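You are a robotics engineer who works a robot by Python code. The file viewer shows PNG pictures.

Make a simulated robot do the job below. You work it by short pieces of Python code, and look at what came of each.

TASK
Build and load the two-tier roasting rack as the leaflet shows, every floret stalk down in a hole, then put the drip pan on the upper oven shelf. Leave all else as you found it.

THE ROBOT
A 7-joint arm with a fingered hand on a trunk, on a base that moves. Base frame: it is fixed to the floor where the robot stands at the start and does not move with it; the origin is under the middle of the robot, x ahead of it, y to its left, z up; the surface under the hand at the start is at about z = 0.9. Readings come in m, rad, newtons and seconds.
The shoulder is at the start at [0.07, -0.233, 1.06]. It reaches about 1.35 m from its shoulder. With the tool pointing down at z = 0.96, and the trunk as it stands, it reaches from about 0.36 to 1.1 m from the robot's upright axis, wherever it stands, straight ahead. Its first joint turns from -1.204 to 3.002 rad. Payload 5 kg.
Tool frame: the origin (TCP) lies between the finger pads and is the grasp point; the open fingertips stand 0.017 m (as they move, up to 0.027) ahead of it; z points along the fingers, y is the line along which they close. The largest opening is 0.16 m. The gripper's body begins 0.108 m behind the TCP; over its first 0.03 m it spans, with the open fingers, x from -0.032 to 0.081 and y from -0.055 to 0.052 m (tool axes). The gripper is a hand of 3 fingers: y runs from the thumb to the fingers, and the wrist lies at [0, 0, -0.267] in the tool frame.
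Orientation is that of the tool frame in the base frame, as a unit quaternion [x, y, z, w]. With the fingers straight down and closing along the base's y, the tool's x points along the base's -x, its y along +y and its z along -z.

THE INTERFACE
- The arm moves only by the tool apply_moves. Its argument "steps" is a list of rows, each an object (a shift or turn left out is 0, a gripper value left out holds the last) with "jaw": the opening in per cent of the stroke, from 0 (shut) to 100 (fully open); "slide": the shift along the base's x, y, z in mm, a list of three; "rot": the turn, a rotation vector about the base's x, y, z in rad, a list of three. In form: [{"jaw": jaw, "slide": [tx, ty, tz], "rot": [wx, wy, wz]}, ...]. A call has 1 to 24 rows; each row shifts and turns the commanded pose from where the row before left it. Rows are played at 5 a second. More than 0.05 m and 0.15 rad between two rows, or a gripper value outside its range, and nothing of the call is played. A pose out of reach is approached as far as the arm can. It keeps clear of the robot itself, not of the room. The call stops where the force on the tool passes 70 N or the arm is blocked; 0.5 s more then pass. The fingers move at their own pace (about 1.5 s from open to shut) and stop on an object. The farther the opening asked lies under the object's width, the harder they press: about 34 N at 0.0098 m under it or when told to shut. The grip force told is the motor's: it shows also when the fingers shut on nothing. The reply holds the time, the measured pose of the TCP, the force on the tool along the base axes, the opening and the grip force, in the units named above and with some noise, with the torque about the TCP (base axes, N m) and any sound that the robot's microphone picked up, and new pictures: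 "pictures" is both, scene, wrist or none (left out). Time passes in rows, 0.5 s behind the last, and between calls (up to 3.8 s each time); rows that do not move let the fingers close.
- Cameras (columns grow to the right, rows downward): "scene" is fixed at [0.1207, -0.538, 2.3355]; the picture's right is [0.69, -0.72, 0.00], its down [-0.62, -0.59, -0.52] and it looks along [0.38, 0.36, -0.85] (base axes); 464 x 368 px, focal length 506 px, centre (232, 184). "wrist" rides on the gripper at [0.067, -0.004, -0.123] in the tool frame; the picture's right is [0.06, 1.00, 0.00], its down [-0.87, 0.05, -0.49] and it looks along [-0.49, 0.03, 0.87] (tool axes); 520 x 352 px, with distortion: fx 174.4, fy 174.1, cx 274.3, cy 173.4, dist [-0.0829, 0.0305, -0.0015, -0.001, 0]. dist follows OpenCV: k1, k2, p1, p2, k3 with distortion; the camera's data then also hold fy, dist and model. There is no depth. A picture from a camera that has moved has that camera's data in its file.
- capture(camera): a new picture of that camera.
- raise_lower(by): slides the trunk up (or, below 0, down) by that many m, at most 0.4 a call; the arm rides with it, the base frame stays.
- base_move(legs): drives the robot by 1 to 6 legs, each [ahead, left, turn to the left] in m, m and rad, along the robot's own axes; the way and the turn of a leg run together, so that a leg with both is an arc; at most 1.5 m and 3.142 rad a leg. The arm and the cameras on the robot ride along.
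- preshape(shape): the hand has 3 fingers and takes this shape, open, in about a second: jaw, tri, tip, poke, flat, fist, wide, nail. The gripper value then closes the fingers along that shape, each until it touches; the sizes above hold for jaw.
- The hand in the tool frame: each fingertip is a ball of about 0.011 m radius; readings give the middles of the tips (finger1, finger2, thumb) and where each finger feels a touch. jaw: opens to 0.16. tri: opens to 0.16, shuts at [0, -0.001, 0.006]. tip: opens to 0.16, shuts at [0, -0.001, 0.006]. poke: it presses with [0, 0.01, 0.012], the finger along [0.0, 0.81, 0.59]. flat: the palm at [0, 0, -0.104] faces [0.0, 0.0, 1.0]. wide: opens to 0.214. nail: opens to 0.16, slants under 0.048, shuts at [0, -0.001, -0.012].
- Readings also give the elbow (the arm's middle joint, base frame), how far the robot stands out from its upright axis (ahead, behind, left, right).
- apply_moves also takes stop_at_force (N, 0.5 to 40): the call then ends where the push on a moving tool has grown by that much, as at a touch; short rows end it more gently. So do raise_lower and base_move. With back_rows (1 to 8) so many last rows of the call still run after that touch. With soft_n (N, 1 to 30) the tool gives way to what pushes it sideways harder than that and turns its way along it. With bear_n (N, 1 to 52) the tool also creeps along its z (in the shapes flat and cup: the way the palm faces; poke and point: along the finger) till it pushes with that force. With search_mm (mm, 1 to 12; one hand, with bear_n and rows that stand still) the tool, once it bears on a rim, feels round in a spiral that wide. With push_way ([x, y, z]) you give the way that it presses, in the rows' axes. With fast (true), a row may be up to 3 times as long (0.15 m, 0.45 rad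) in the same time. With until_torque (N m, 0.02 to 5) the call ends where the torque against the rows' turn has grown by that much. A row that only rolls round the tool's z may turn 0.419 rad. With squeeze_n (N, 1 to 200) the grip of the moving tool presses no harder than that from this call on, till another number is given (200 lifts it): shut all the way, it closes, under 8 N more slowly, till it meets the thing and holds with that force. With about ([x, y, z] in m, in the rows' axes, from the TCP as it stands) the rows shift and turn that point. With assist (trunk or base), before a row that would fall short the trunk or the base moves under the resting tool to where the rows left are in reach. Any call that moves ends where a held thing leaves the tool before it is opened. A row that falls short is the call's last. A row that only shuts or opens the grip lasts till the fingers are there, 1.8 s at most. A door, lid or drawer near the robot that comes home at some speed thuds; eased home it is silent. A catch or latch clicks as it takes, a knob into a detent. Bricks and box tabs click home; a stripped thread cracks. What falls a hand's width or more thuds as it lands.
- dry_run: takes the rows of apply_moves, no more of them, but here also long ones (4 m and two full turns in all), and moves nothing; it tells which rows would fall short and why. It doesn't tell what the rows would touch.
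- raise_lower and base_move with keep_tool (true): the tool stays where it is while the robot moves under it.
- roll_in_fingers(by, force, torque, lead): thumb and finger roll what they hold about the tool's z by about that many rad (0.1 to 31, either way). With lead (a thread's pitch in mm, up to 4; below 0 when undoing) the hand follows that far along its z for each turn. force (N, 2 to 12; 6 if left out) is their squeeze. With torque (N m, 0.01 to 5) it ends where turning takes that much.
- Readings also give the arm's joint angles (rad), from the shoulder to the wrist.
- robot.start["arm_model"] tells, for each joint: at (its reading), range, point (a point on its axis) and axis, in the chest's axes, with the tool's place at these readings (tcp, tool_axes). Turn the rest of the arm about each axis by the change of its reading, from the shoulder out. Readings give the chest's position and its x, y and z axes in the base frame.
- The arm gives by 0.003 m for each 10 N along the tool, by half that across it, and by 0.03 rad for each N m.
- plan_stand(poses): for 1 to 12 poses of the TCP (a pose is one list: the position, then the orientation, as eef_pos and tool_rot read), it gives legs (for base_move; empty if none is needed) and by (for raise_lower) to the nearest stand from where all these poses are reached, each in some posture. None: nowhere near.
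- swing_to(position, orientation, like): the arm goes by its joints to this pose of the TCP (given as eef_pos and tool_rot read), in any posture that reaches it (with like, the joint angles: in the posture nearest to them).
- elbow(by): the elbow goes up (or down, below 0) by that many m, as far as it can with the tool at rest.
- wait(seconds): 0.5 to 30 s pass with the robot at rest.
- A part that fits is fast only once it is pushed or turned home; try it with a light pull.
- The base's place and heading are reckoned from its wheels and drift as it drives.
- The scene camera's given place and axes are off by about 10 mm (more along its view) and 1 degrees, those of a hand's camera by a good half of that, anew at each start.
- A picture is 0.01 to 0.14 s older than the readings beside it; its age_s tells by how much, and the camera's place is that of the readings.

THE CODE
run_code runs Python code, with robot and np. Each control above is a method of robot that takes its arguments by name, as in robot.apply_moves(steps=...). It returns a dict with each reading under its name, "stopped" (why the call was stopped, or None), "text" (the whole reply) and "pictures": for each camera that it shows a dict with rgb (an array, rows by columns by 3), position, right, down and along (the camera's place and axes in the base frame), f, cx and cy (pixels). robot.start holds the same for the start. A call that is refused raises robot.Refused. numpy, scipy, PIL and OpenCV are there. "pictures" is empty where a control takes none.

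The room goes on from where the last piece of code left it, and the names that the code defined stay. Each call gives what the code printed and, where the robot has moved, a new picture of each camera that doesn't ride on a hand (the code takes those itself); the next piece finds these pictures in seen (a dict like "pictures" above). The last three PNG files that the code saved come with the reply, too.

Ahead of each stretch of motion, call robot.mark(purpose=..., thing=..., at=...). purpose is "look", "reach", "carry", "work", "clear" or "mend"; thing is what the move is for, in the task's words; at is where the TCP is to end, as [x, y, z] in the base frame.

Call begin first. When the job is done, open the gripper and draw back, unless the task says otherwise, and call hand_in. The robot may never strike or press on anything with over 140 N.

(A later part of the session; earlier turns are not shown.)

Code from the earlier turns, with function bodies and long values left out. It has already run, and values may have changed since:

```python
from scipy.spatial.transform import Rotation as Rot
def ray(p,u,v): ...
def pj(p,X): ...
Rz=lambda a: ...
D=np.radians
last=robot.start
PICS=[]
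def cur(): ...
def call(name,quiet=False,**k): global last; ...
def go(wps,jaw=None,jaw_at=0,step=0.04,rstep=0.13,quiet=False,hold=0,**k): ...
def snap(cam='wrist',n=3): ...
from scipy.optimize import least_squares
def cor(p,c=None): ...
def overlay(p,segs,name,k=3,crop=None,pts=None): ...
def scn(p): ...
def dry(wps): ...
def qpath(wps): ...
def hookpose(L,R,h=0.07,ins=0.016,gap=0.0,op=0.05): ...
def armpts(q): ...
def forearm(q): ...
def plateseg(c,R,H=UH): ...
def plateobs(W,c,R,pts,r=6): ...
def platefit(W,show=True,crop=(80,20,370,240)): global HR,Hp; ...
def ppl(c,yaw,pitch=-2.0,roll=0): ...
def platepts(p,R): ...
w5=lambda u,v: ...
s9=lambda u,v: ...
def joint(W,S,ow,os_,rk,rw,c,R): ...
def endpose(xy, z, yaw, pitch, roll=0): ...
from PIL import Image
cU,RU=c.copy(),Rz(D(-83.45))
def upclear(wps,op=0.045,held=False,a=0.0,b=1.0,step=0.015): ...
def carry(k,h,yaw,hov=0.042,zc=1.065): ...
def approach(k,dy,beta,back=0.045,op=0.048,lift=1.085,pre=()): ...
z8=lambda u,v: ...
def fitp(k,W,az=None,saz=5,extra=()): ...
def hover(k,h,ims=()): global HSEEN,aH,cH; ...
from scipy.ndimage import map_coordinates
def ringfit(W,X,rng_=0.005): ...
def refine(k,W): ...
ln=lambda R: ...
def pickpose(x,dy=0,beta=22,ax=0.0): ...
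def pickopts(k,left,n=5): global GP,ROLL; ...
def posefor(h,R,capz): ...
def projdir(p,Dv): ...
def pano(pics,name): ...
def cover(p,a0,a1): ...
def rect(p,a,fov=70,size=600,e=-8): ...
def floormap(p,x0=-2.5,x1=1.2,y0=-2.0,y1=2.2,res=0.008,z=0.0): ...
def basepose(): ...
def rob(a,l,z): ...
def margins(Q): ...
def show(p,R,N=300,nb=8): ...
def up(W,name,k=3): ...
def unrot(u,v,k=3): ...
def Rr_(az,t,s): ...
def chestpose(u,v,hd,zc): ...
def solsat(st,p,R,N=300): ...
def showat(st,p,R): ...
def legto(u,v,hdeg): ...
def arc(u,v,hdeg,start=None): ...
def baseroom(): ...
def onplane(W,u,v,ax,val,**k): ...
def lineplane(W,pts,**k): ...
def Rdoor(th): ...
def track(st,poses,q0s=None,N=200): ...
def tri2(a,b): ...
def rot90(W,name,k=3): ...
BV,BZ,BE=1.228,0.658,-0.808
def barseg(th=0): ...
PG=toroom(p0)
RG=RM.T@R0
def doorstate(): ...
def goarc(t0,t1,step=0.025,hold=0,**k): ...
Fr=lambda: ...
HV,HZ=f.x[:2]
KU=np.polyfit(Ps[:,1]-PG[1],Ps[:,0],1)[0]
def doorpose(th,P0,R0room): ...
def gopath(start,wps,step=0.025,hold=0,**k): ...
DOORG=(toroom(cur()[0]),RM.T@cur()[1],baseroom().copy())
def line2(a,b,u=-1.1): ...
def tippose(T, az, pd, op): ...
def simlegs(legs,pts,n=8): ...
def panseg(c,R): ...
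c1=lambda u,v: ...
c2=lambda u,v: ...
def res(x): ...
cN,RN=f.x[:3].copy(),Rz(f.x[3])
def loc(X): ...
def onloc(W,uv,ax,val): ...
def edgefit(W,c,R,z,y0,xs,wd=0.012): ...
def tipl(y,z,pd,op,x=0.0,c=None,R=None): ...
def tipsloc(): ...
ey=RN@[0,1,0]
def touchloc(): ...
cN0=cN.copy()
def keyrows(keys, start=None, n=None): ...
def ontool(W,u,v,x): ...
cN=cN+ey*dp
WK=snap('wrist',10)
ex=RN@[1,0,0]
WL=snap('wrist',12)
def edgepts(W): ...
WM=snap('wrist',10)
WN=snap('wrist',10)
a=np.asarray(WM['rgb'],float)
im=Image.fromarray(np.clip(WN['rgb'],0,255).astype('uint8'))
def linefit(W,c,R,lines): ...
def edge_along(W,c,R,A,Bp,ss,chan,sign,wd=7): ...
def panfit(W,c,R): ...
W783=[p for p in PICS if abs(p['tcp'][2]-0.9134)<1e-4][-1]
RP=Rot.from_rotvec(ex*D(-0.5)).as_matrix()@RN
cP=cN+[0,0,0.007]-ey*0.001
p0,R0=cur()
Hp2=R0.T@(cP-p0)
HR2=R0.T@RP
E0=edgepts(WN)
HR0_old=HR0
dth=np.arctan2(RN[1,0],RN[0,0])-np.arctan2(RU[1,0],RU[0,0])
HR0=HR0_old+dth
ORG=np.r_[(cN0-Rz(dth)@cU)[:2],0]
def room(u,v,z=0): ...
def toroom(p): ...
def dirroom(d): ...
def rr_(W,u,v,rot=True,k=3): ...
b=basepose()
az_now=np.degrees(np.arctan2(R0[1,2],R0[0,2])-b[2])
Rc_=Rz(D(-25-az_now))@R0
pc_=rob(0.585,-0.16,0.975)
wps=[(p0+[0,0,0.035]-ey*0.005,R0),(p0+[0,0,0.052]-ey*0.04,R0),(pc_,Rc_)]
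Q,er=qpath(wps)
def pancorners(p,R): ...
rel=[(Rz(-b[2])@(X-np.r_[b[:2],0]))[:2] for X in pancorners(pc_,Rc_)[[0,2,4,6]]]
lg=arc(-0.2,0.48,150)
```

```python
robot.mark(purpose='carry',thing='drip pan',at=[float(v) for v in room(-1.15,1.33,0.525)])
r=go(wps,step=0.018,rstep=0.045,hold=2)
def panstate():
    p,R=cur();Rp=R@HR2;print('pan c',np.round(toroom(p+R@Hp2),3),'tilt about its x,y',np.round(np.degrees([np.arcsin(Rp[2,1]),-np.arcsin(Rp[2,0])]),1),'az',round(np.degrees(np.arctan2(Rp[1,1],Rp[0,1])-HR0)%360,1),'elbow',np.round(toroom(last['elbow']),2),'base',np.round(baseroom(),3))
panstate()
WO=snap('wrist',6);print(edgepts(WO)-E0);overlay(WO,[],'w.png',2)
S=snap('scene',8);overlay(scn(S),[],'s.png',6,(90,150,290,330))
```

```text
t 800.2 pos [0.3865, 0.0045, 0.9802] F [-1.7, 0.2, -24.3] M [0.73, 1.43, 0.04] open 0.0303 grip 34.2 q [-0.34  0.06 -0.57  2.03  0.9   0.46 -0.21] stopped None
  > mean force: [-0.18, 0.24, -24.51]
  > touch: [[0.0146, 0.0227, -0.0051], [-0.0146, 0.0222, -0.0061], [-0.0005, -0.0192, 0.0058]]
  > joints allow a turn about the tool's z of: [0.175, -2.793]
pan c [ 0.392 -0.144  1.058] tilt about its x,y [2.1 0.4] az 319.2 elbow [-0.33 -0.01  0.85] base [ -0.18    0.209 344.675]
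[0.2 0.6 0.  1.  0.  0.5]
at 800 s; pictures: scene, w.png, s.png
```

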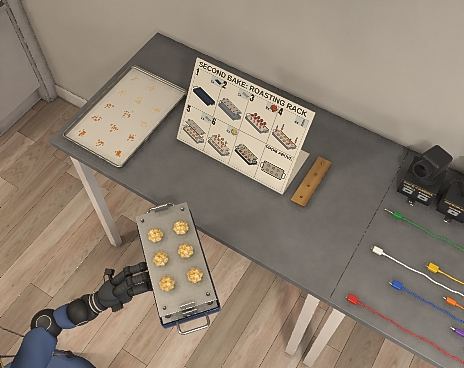

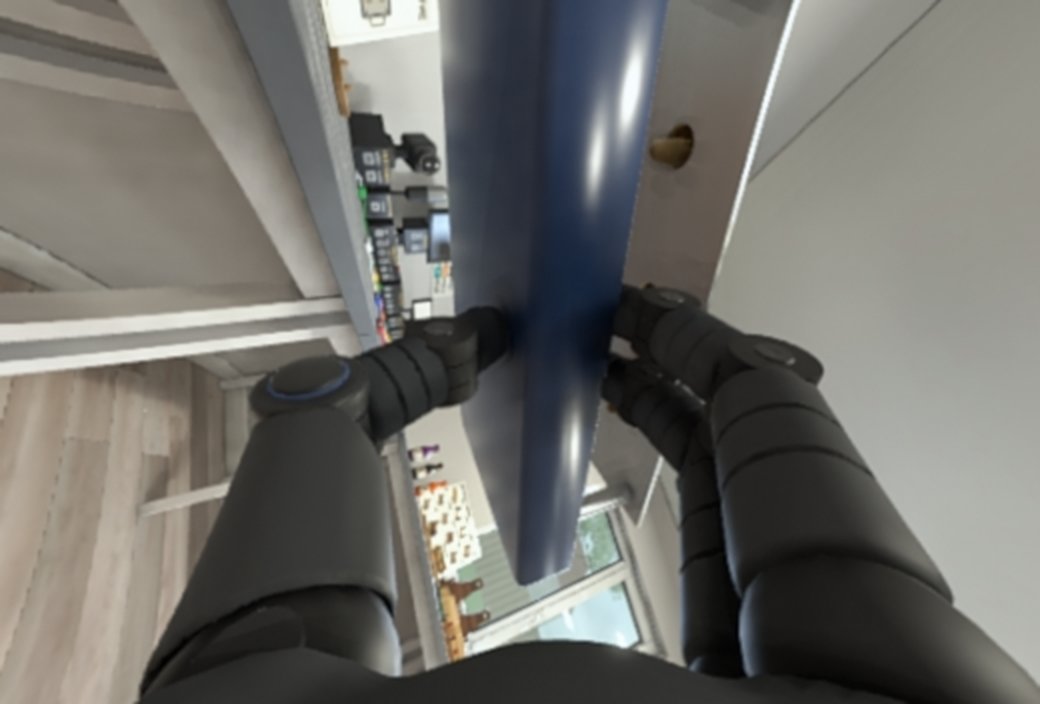

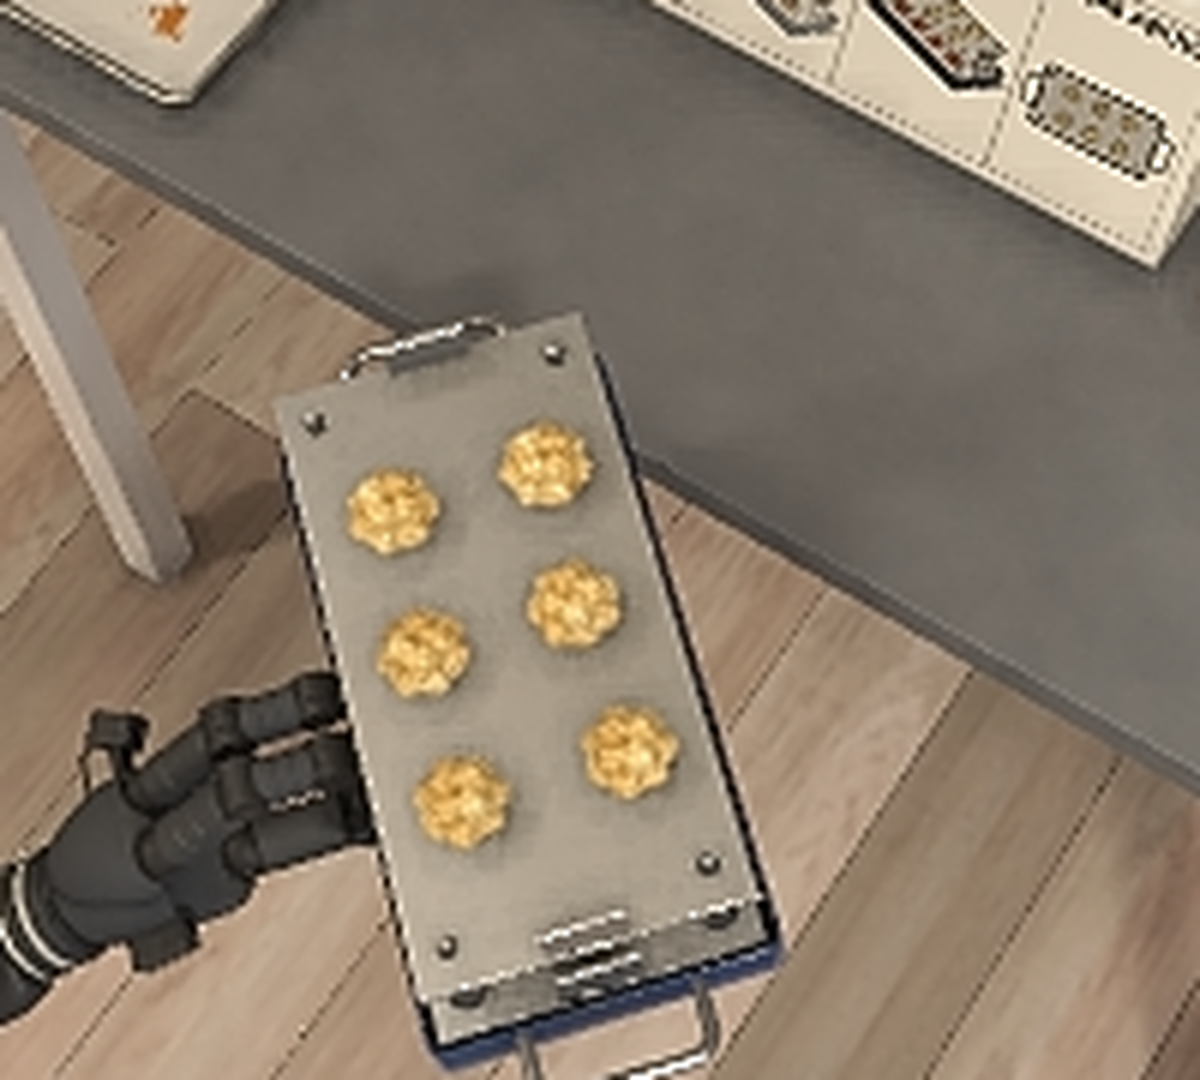

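```python
import inspect
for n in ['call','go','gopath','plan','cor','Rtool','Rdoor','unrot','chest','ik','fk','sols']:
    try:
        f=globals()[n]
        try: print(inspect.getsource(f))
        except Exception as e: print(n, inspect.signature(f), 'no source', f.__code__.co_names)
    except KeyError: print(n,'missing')
print(last['text'])
print(ORG,np.degrees(HR0),KU,HV,HZ,BV,BZ,BE)
panstate()
```

```text
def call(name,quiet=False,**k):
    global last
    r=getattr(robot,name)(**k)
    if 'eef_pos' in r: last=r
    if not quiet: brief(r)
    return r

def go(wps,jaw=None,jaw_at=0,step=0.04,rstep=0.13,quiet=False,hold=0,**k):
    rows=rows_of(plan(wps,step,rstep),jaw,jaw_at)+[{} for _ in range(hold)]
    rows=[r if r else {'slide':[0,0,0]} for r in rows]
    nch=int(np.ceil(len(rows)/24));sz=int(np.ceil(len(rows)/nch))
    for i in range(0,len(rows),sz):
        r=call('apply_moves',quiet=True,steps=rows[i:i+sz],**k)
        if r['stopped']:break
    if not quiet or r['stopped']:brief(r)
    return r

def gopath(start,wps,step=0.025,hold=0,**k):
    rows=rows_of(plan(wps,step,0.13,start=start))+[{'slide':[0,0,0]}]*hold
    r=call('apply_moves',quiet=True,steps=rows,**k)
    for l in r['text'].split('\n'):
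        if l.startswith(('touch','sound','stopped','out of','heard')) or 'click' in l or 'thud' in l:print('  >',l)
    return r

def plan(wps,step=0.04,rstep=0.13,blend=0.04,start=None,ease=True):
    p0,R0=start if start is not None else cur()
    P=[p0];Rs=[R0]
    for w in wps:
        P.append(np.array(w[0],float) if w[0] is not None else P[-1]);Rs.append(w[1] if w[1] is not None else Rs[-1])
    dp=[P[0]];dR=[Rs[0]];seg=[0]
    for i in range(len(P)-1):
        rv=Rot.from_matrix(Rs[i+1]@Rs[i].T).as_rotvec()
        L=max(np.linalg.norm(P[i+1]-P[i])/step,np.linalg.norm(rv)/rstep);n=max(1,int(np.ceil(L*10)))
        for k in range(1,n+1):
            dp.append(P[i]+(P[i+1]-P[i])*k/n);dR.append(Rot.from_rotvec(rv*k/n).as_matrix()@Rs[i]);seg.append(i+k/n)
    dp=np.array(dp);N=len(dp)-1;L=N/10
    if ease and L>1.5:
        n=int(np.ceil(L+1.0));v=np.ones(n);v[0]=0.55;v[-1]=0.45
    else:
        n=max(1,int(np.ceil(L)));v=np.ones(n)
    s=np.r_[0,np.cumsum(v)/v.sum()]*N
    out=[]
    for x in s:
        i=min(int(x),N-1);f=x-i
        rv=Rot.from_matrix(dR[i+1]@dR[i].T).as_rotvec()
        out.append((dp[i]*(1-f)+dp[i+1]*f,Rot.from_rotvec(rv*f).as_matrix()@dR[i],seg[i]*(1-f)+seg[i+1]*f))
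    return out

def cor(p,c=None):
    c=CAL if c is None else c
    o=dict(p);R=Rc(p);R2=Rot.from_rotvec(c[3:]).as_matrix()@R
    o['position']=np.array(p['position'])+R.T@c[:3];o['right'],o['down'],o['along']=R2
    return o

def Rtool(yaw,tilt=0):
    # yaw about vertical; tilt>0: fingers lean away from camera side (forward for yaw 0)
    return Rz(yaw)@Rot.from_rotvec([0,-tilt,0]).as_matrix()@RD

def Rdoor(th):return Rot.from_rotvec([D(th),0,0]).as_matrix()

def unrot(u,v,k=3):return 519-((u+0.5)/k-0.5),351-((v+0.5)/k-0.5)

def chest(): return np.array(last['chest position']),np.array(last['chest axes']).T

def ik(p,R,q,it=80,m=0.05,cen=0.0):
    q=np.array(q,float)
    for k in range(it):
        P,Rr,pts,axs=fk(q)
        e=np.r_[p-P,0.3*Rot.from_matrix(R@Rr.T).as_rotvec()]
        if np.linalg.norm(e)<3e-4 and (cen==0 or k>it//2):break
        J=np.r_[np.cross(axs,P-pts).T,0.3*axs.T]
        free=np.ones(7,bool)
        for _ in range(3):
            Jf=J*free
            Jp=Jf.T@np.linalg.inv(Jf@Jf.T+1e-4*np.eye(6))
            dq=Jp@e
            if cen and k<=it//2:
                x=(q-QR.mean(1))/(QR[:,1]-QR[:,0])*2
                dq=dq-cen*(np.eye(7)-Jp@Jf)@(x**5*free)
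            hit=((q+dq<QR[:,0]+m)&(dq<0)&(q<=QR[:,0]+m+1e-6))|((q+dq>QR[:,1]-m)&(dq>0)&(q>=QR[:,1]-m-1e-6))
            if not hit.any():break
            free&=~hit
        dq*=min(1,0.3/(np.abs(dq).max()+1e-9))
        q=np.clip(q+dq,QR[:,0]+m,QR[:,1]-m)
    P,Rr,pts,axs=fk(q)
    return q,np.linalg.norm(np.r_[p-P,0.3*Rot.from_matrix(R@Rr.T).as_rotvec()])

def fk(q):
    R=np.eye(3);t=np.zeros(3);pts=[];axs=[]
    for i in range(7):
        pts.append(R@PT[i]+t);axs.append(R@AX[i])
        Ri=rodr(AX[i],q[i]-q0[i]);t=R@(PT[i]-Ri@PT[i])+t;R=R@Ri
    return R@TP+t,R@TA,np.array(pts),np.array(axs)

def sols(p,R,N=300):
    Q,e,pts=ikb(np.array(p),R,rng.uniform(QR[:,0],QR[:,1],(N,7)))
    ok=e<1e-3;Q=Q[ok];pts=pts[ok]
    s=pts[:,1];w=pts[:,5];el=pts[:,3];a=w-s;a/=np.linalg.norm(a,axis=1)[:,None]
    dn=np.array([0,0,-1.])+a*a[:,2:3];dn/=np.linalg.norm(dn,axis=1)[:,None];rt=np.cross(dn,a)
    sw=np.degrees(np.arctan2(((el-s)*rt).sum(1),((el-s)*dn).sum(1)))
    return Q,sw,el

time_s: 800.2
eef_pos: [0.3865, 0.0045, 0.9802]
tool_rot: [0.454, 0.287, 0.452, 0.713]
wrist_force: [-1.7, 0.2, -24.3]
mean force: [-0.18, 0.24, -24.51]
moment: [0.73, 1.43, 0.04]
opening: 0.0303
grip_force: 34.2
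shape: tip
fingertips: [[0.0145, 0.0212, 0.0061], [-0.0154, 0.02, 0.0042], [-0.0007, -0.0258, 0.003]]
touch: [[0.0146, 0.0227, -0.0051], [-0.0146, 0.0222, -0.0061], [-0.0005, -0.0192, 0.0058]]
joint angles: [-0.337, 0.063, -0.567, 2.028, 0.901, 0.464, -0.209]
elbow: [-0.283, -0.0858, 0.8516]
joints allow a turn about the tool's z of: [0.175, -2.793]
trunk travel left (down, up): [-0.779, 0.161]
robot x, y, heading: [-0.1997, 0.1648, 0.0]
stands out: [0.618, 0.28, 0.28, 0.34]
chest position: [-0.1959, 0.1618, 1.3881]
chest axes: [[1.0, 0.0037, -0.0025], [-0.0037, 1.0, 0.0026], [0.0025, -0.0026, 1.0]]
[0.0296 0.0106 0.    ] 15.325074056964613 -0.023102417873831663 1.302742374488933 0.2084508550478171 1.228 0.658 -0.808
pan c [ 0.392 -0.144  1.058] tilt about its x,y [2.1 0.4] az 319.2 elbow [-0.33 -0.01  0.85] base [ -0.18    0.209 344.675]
at 800 s; pictures: none, as the robot has not moved
```

```python
b=basepose();p,R=cur()
C=pancorners(p,R);Cb=[(Rz(-b[2])@(c-np.r_[b[:2],0])) for c in C]
print(np.round(Cb,3))
el=Rz(-b[2])@(np.array(last['elbow'])-np.r_[b[:2],0]);print(el)
leg=arc(-0.2,0.48,150);print(leg)
simlegs([leg],[Cb[0][:2],Cb[1][:2],Cb[2][:2],Cb[3][:2],el[:2]])
S=snap('scene',2);Image.fromarray(S['rgb'].astype('uint8')).resize((1392,1104),Image.LANCZOS).save('s_pre_drive.png')
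```

```text
[[ 0.655 -0.367  0.968]
 [ 0.507 -0.297  0.962]
 [ 0.79  -0.084  0.97 ]
 [ 0.642 -0.013  0.963]
 [ 0.605 -0.386  0.966]
 [ 0.524 -0.347  0.963]
 [ 0.773 -0.034  0.968]
 [ 0.691  0.005  0.965]]
[-0.0833 -0.2506  0.8516]
[0.35235200222347834, 0.17803572791274808, 2.8854668783974917]
[-0.13  0.23] 5 [array([ 0.55, -0.08]), array([ 0.4 , -0.02]), array([0.66, 0.22]), array([0.51, 0.27]), array([-0.19, -0.03])]
[-0.1   0.26] 26 [array([0.65, 0.22]), array([0.49, 0.22]), array([0.65, 0.53]), array([0.48, 0.53]), array([-0.06, -0.  ])]
[-0.08  0.3 ] 47 [array([0.64, 0.53]), array([0.49, 0.47]), array([0.53, 0.82]), array([0.37, 0.76]), array([0.05, 0.07])]
[-0.07  0.35] 67 [array([0.52, 0.82]), array([0.4 , 0.71]), array([0.31, 1.05]), array([0.19, 0.94]), array([0.13, 0.18])]
[-0.08  0.4 ] 88 [array([0.31, 1.04]), array([0.23, 0.9 ]), array([0.03, 1.19]), array([-0.05,  1.04]), array([0.16, 0.31])]
[-0.11  0.44] 109 [array([0.03, 1.18]), array([0.01, 1.02]), array([-0.29,  1.22]), array([-0.3 ,  1.05]), array([0.15, 0.44])]
[-0.15  0.47] 129 [array([-0.28,  1.21]), array([-0.24,  1.05]), array([-0.59,  1.13]), array([-0.55,  0.97]), array([0.09, 0.56])]
[-0.2   0.48] 150 [array([-0.58,  1.13]), array([-0.49,  0.99]), array([-0.84,  0.95]), array([-0.75,  0.81]), array([-0.  ,  0.66])]
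at 800 s; pictures: s_pre_drive.png
```

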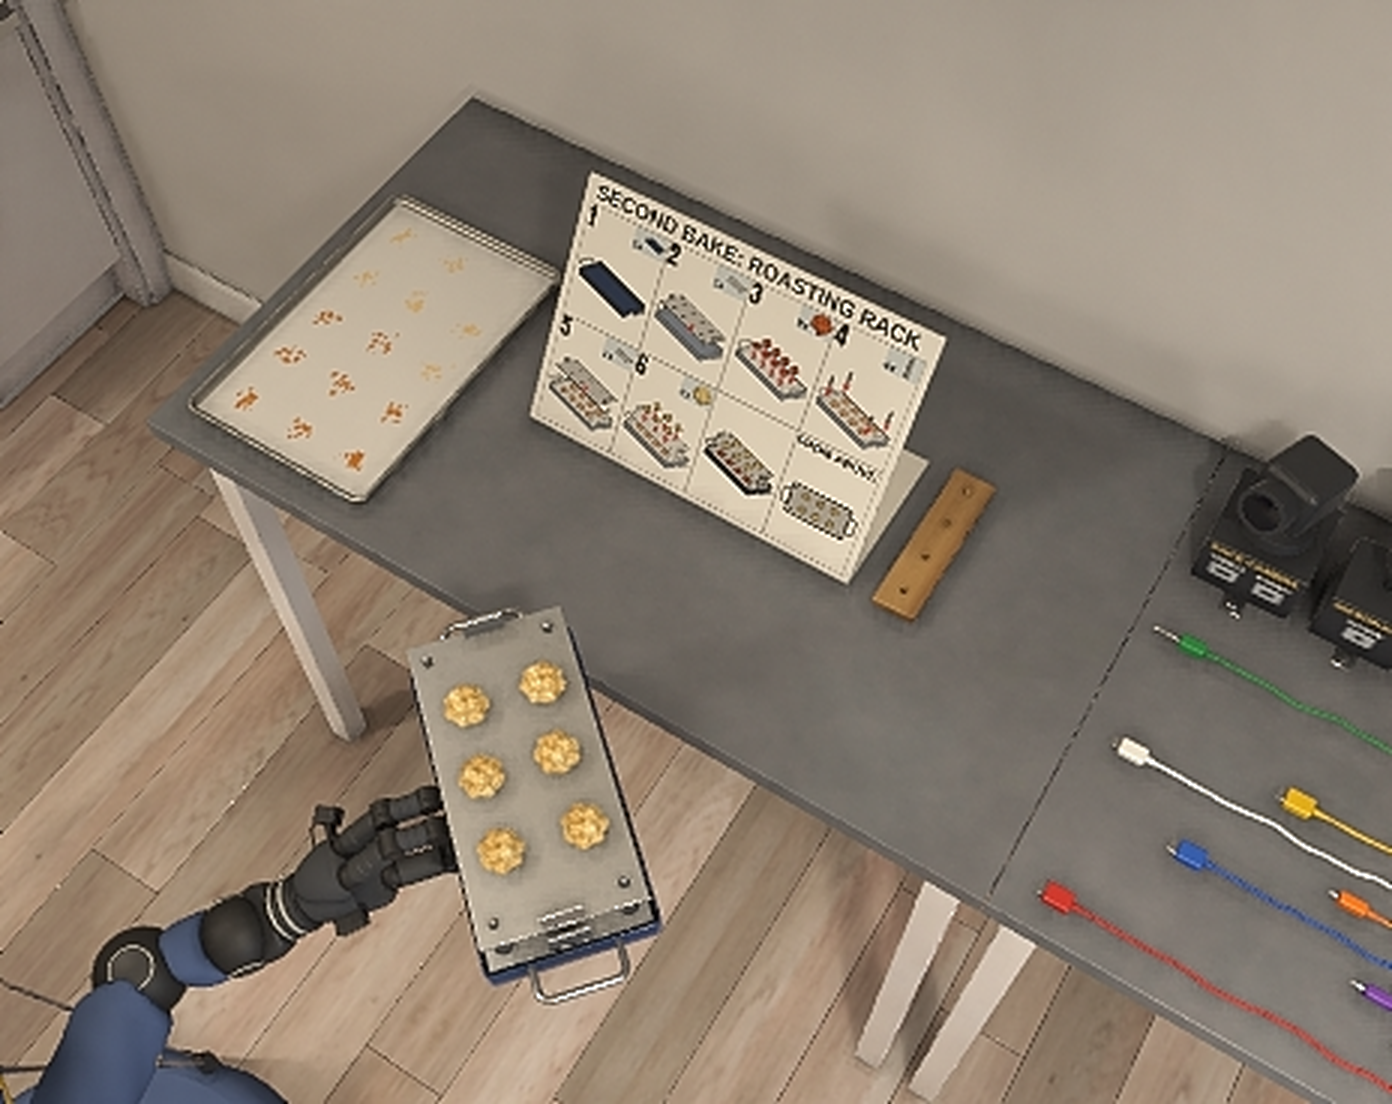

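```python
robot.mark(purpose='carry',thing='drip pan to the upper oven shelf',at=[float(x) for x in room(-1.15,1.33,0.52)])
r=call('base_move',legs=[leg])
print(r['text'])
panstate()
W=snap('wrist',2);print(np.round(edgepts(W)-E0,1));up(W,'w_dr1.png')
```

```text
t 808.4 pos [-0.8044, 0.7439, 0.9786] F [0.4, 0.4, -25.0] M [-1.05, -1.18, 0.02] open 0.0302 grip 34.2 q [-0.34  0.06 -0.56  2.03  0.88  0.47 -0.22] stopped None
  > touch: [[0.0146, 0.0229, -0.0045], [-0.0146, 0.0236, -0.005], [0.0003, -0.0187, 0.0056]]
  > cut short: leg 1
time_s: 808.4
eef_pos: [-0.8044, 0.7439, 0.9786]
tool_rot: [-0.222, 0.487, 0.772, -0.345]
wrist_force: [0.4, 0.4, -25.0]
moment: [-1.05, -1.18, 0.02]
opening: 0.0302
grip_force: 34.2
shape: tip
fingertips: [[0.0145, 0.0212, 0.0061], [-0.0152, 0.0205, 0.0063], [-0.0007, -0.0258, 0.003]]
touch: [[0.0146, 0.0229, -0.0045], [-0.0146, 0.0236, -0.005], [0.0003, -0.0187, 0.0056]]
joint angles: [-0.342, 0.061, -0.559, 2.028, 0.885, 0.469, -0.216]
elbow: [-0.1334, 0.6361, 0.8491]
trunk travel left (down, up): [-0.779, 0.161]
robot x, y, heading: [-0.2848, 0.4228, 2.854]
stands out: [0.618, 0.28, 0.28, 0.339]
chest position: [-0.2909, 0.4275, 1.3891]
chest axes: [[-0.9598, 0.2807, -0.0025], [-0.2807, -0.9598, 0.0026], [-0.0016, 0.0032, 1.0]]
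cut short: leg 1
pan c [-0.646  0.982  1.057] tilt about its x,y [ 2.4 -0.1] az 122.9 elbow [0.01 0.65 0.85] base [ -0.194   0.481 148.197]
[-0.5  0.2 -0.5  0.6 -0.1  0.2]
at 809 s; pictures: scene, w_dr1.png
```

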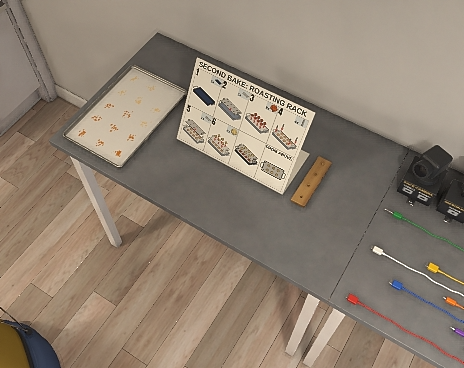

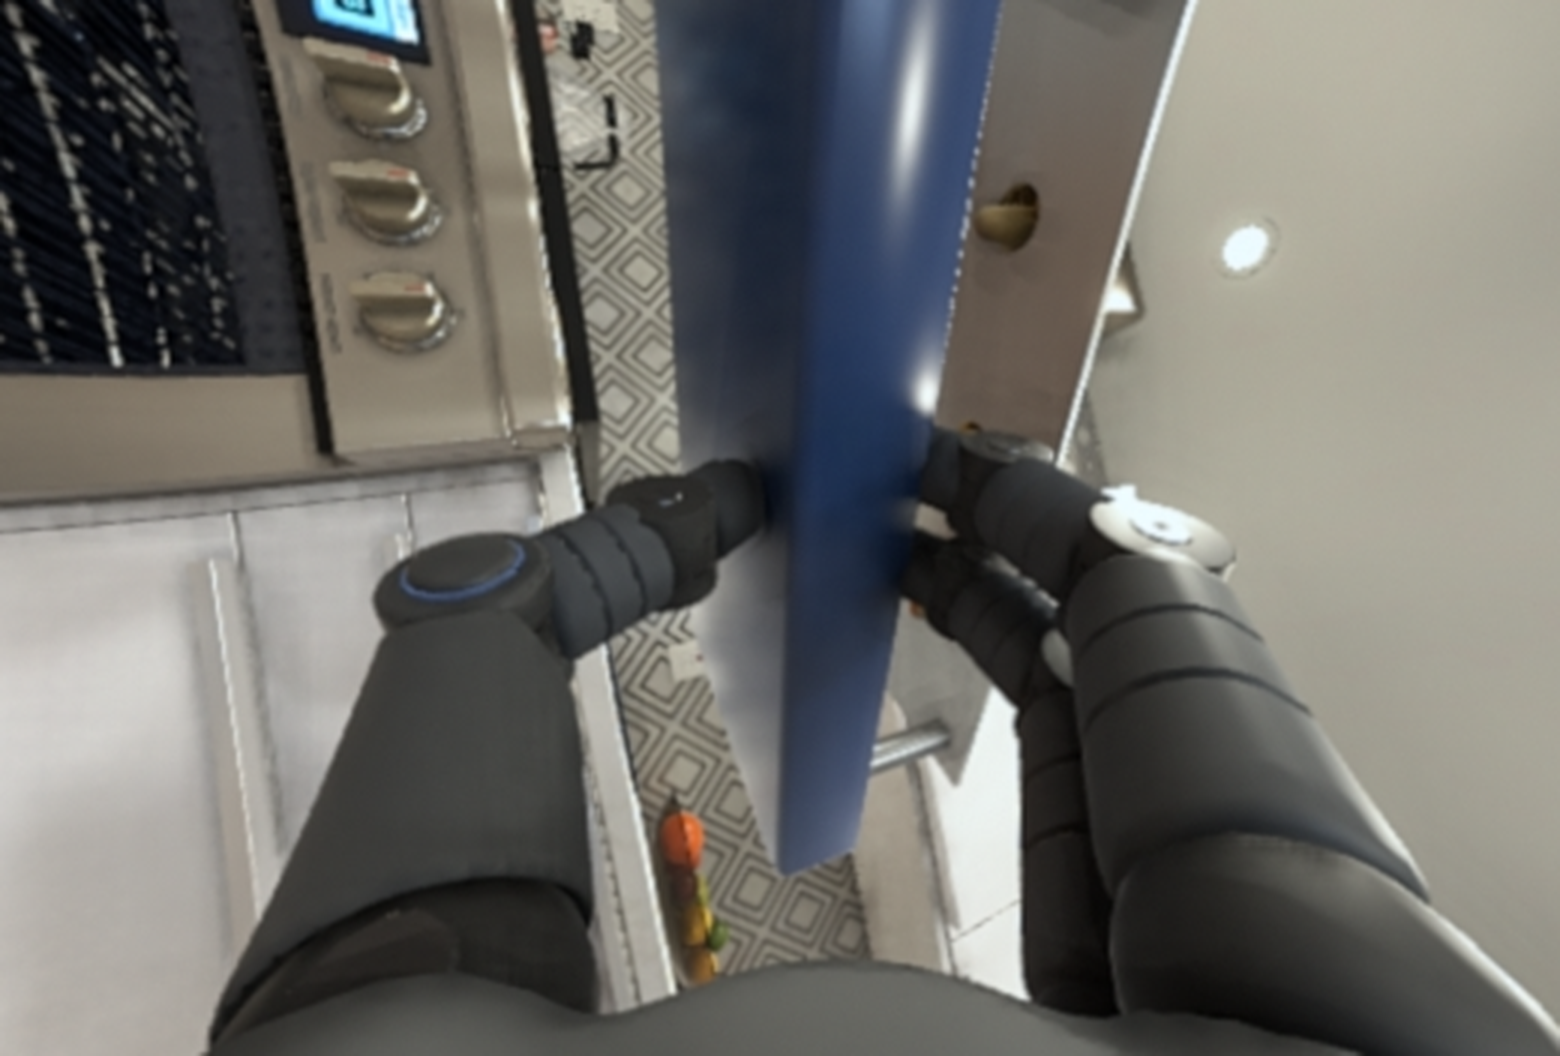

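```python
def ovenseg():
    L=lambda u,v,z:room(u,v,z)
    s=[[L(-1.555,1.318,0.25),L(-1.555,1.318,0.665),L(-0.855,1.318,0.665),L(-0.855,1.318,0.25)],
       [L(-1.555,1.357,0.497),L(-0.855,1.357,0.497)],[L(-1.555,1.357,0.358),L(-0.855,1.357,0.358)],
       [L(-1.655,1.278,0.73),L(-0.755,1.278,0.73),L(-0.755,1.278,0.86),L(-1.655,1.278,0.86)],
       [L(-0.755,1.318,0.73),L(-0.755,1.318,0.2)],[L(-0.755,1.31,0.9),L(0.2,1.31,0.9)]]
    return s
overlay(W,ovenseg(),'w_dr1o.png');WD1=W
print(len(PICS))
for i,p in enumerate(PICS[-40:]):
    print(len(PICS)-40+i,np.round(p['position'],2),np.round(p['along'],2))
```

```text
233
193 [0.61 0.1  1.1 ] [ 0.74 -0.24 -0.62]
194 [0.6  0.1  1.15] [ 0.74 -0.24 -0.63]
195 [0.73 0.45 1.11] [ 0.11 -0.16 -0.98]
196 [0.72 0.45 1.07] [ 0.11 -0.14 -0.98]
197 [0.55 0.14 1.14] [ 0.66 -0.51 -0.55]
198 [0.55 0.11 1.14] [ 0.65 -0.35 -0.68]
199 [0.55 0.11 1.11] [ 0.65 -0.35 -0.68]
200 [0.55 0.11 1.16] [ 0.65 -0.35 -0.68]
201 [0.55 0.11 1.16] [ 0.65 -0.35 -0.68]
202 [-0.56  0.02  1.24] [-0.17 -0.93  0.33]
203 [-0.94  0.74  1.24] [-0.91 -0.24  0.33]
204 [-1.11  0.67  0.89] [-0.85  0.52 -0.06]
205 [-1.11  0.67  0.89] [-0.85  0.52 -0.06]
206 [-0.67  0.72  0.69] [-0.94  0.33 -0.06]
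207 [-0.79  0.97  0.67] [-0.9   0.43 -0.06]
208 [-0.97  0.97  0.65] [-0.92  0.39 -0.01]
209 [-0.97  0.98  0.65] [-0.92  0.39 -0.  ]
210 [-0.96  0.91  0.62] [-0.92  0.38  0.1 ]
211 [-0.9   0.68  0.29] [-0.86  0.07  0.51]
212 [-0.9   0.68  0.11] [-0.82 -0.11  0.57]
213 [-0.9   0.67  0.11] [-0.82 -0.11  0.57]
214 [-0.77  0.76  0.57] [-0.81  0.44  0.39]
215 [0.39 0.06 0.97] [ 0.9  -0.34 -0.27]
216 [0.39 0.06 0.97] [ 0.9  -0.34 -0.27]
217 [0.47 0.06 0.96] [ 0.86 -0.35 -0.39]
218 [0.5  0.07 0.95] [ 0.86 -0.34 -0.38]
219 [0.46 0.07 0.95] [ 0.86 -0.35 -0.38]
220 [0.43 0.06 0.95] [ 0.86 -0.35 -0.38]
221 [0.44 0.06 0.94] [ 0.85 -0.35 -0.39]
222 [0.46 0.07 0.92] [ 0.94 -0.33 -0.01]
223 [0.46 0.06 0.91] [ 0.94 -0.33 -0.  ]
224 [0.44 0.06 0.91] [ 0.94 -0.33  0.  ]
225 [0.43 0.06 0.91] [ 0.94 -0.33  0.01]
226 [0.45 0.06 0.87] [ 0.87 -0.34  0.35]
227 [0.45 0.06 0.86] [ 0.88 -0.34  0.33]
228 [0.45 0.06 0.88] [ 0.89 -0.34  0.32]
229 [0.45 0.06 0.87] [ 0.87 -0.34  0.36]
230 [0.45 0.06 0.87] [ 0.87 -0.34  0.36]
231 [0.32 0.11 0.92] [ 0.49 -0.77  0.4 ]
232 [-0.77  0.62  0.92] [-0.26  0.88  0.41]
at 809 s; pictures: w_dr1o.png
```

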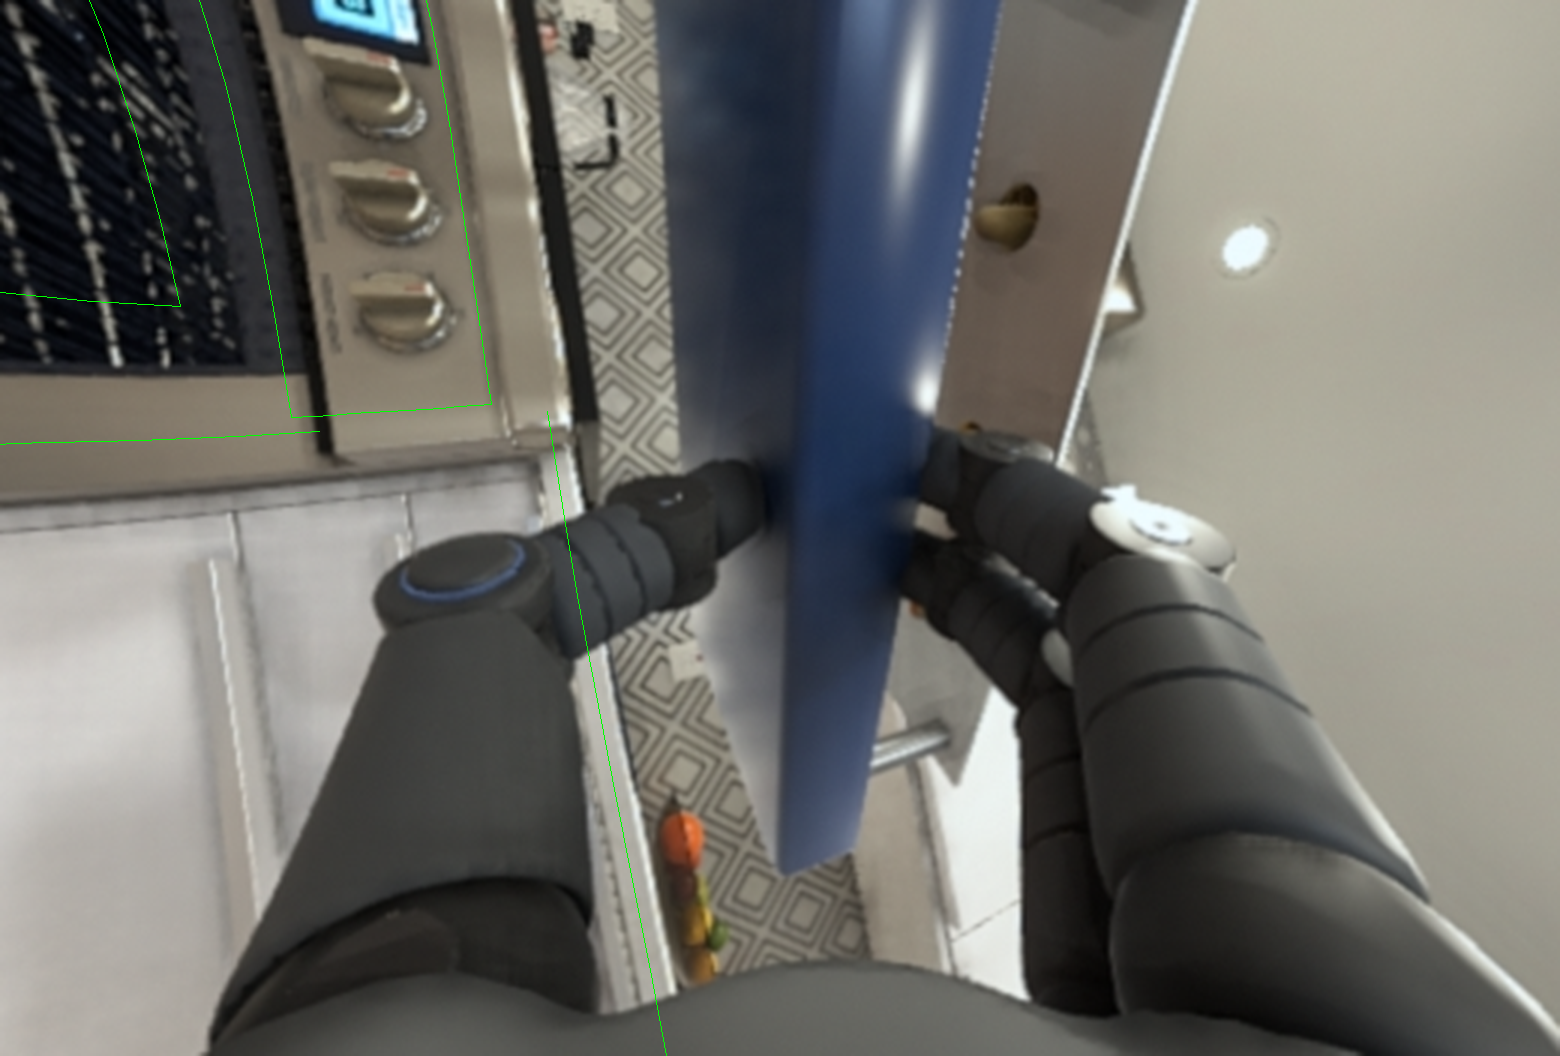

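```python
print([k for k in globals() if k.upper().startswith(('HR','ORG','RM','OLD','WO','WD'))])
for k in globals().copy():
    if k.startswith('HR') and np.ndim(globals()[k])==0: print(k,np.degrees(globals()[k]))
print(DOORG if 'DOORG' in globals() else None)
print(PG,RG)
up(PICS[205],'o205.png');up(PICS[214],'o214.png');up(PICS[207],'o207.png')
```

```text
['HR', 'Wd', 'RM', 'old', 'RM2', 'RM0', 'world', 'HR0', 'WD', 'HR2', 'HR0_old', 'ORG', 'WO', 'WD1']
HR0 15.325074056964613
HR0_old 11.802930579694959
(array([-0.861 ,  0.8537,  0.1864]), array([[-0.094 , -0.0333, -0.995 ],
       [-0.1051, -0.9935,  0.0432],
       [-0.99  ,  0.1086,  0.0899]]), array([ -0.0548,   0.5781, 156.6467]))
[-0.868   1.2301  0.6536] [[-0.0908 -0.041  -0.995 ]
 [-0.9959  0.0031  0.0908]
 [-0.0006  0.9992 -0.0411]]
at 809 s; pictures: o205.png, o214.png, o207.png
```

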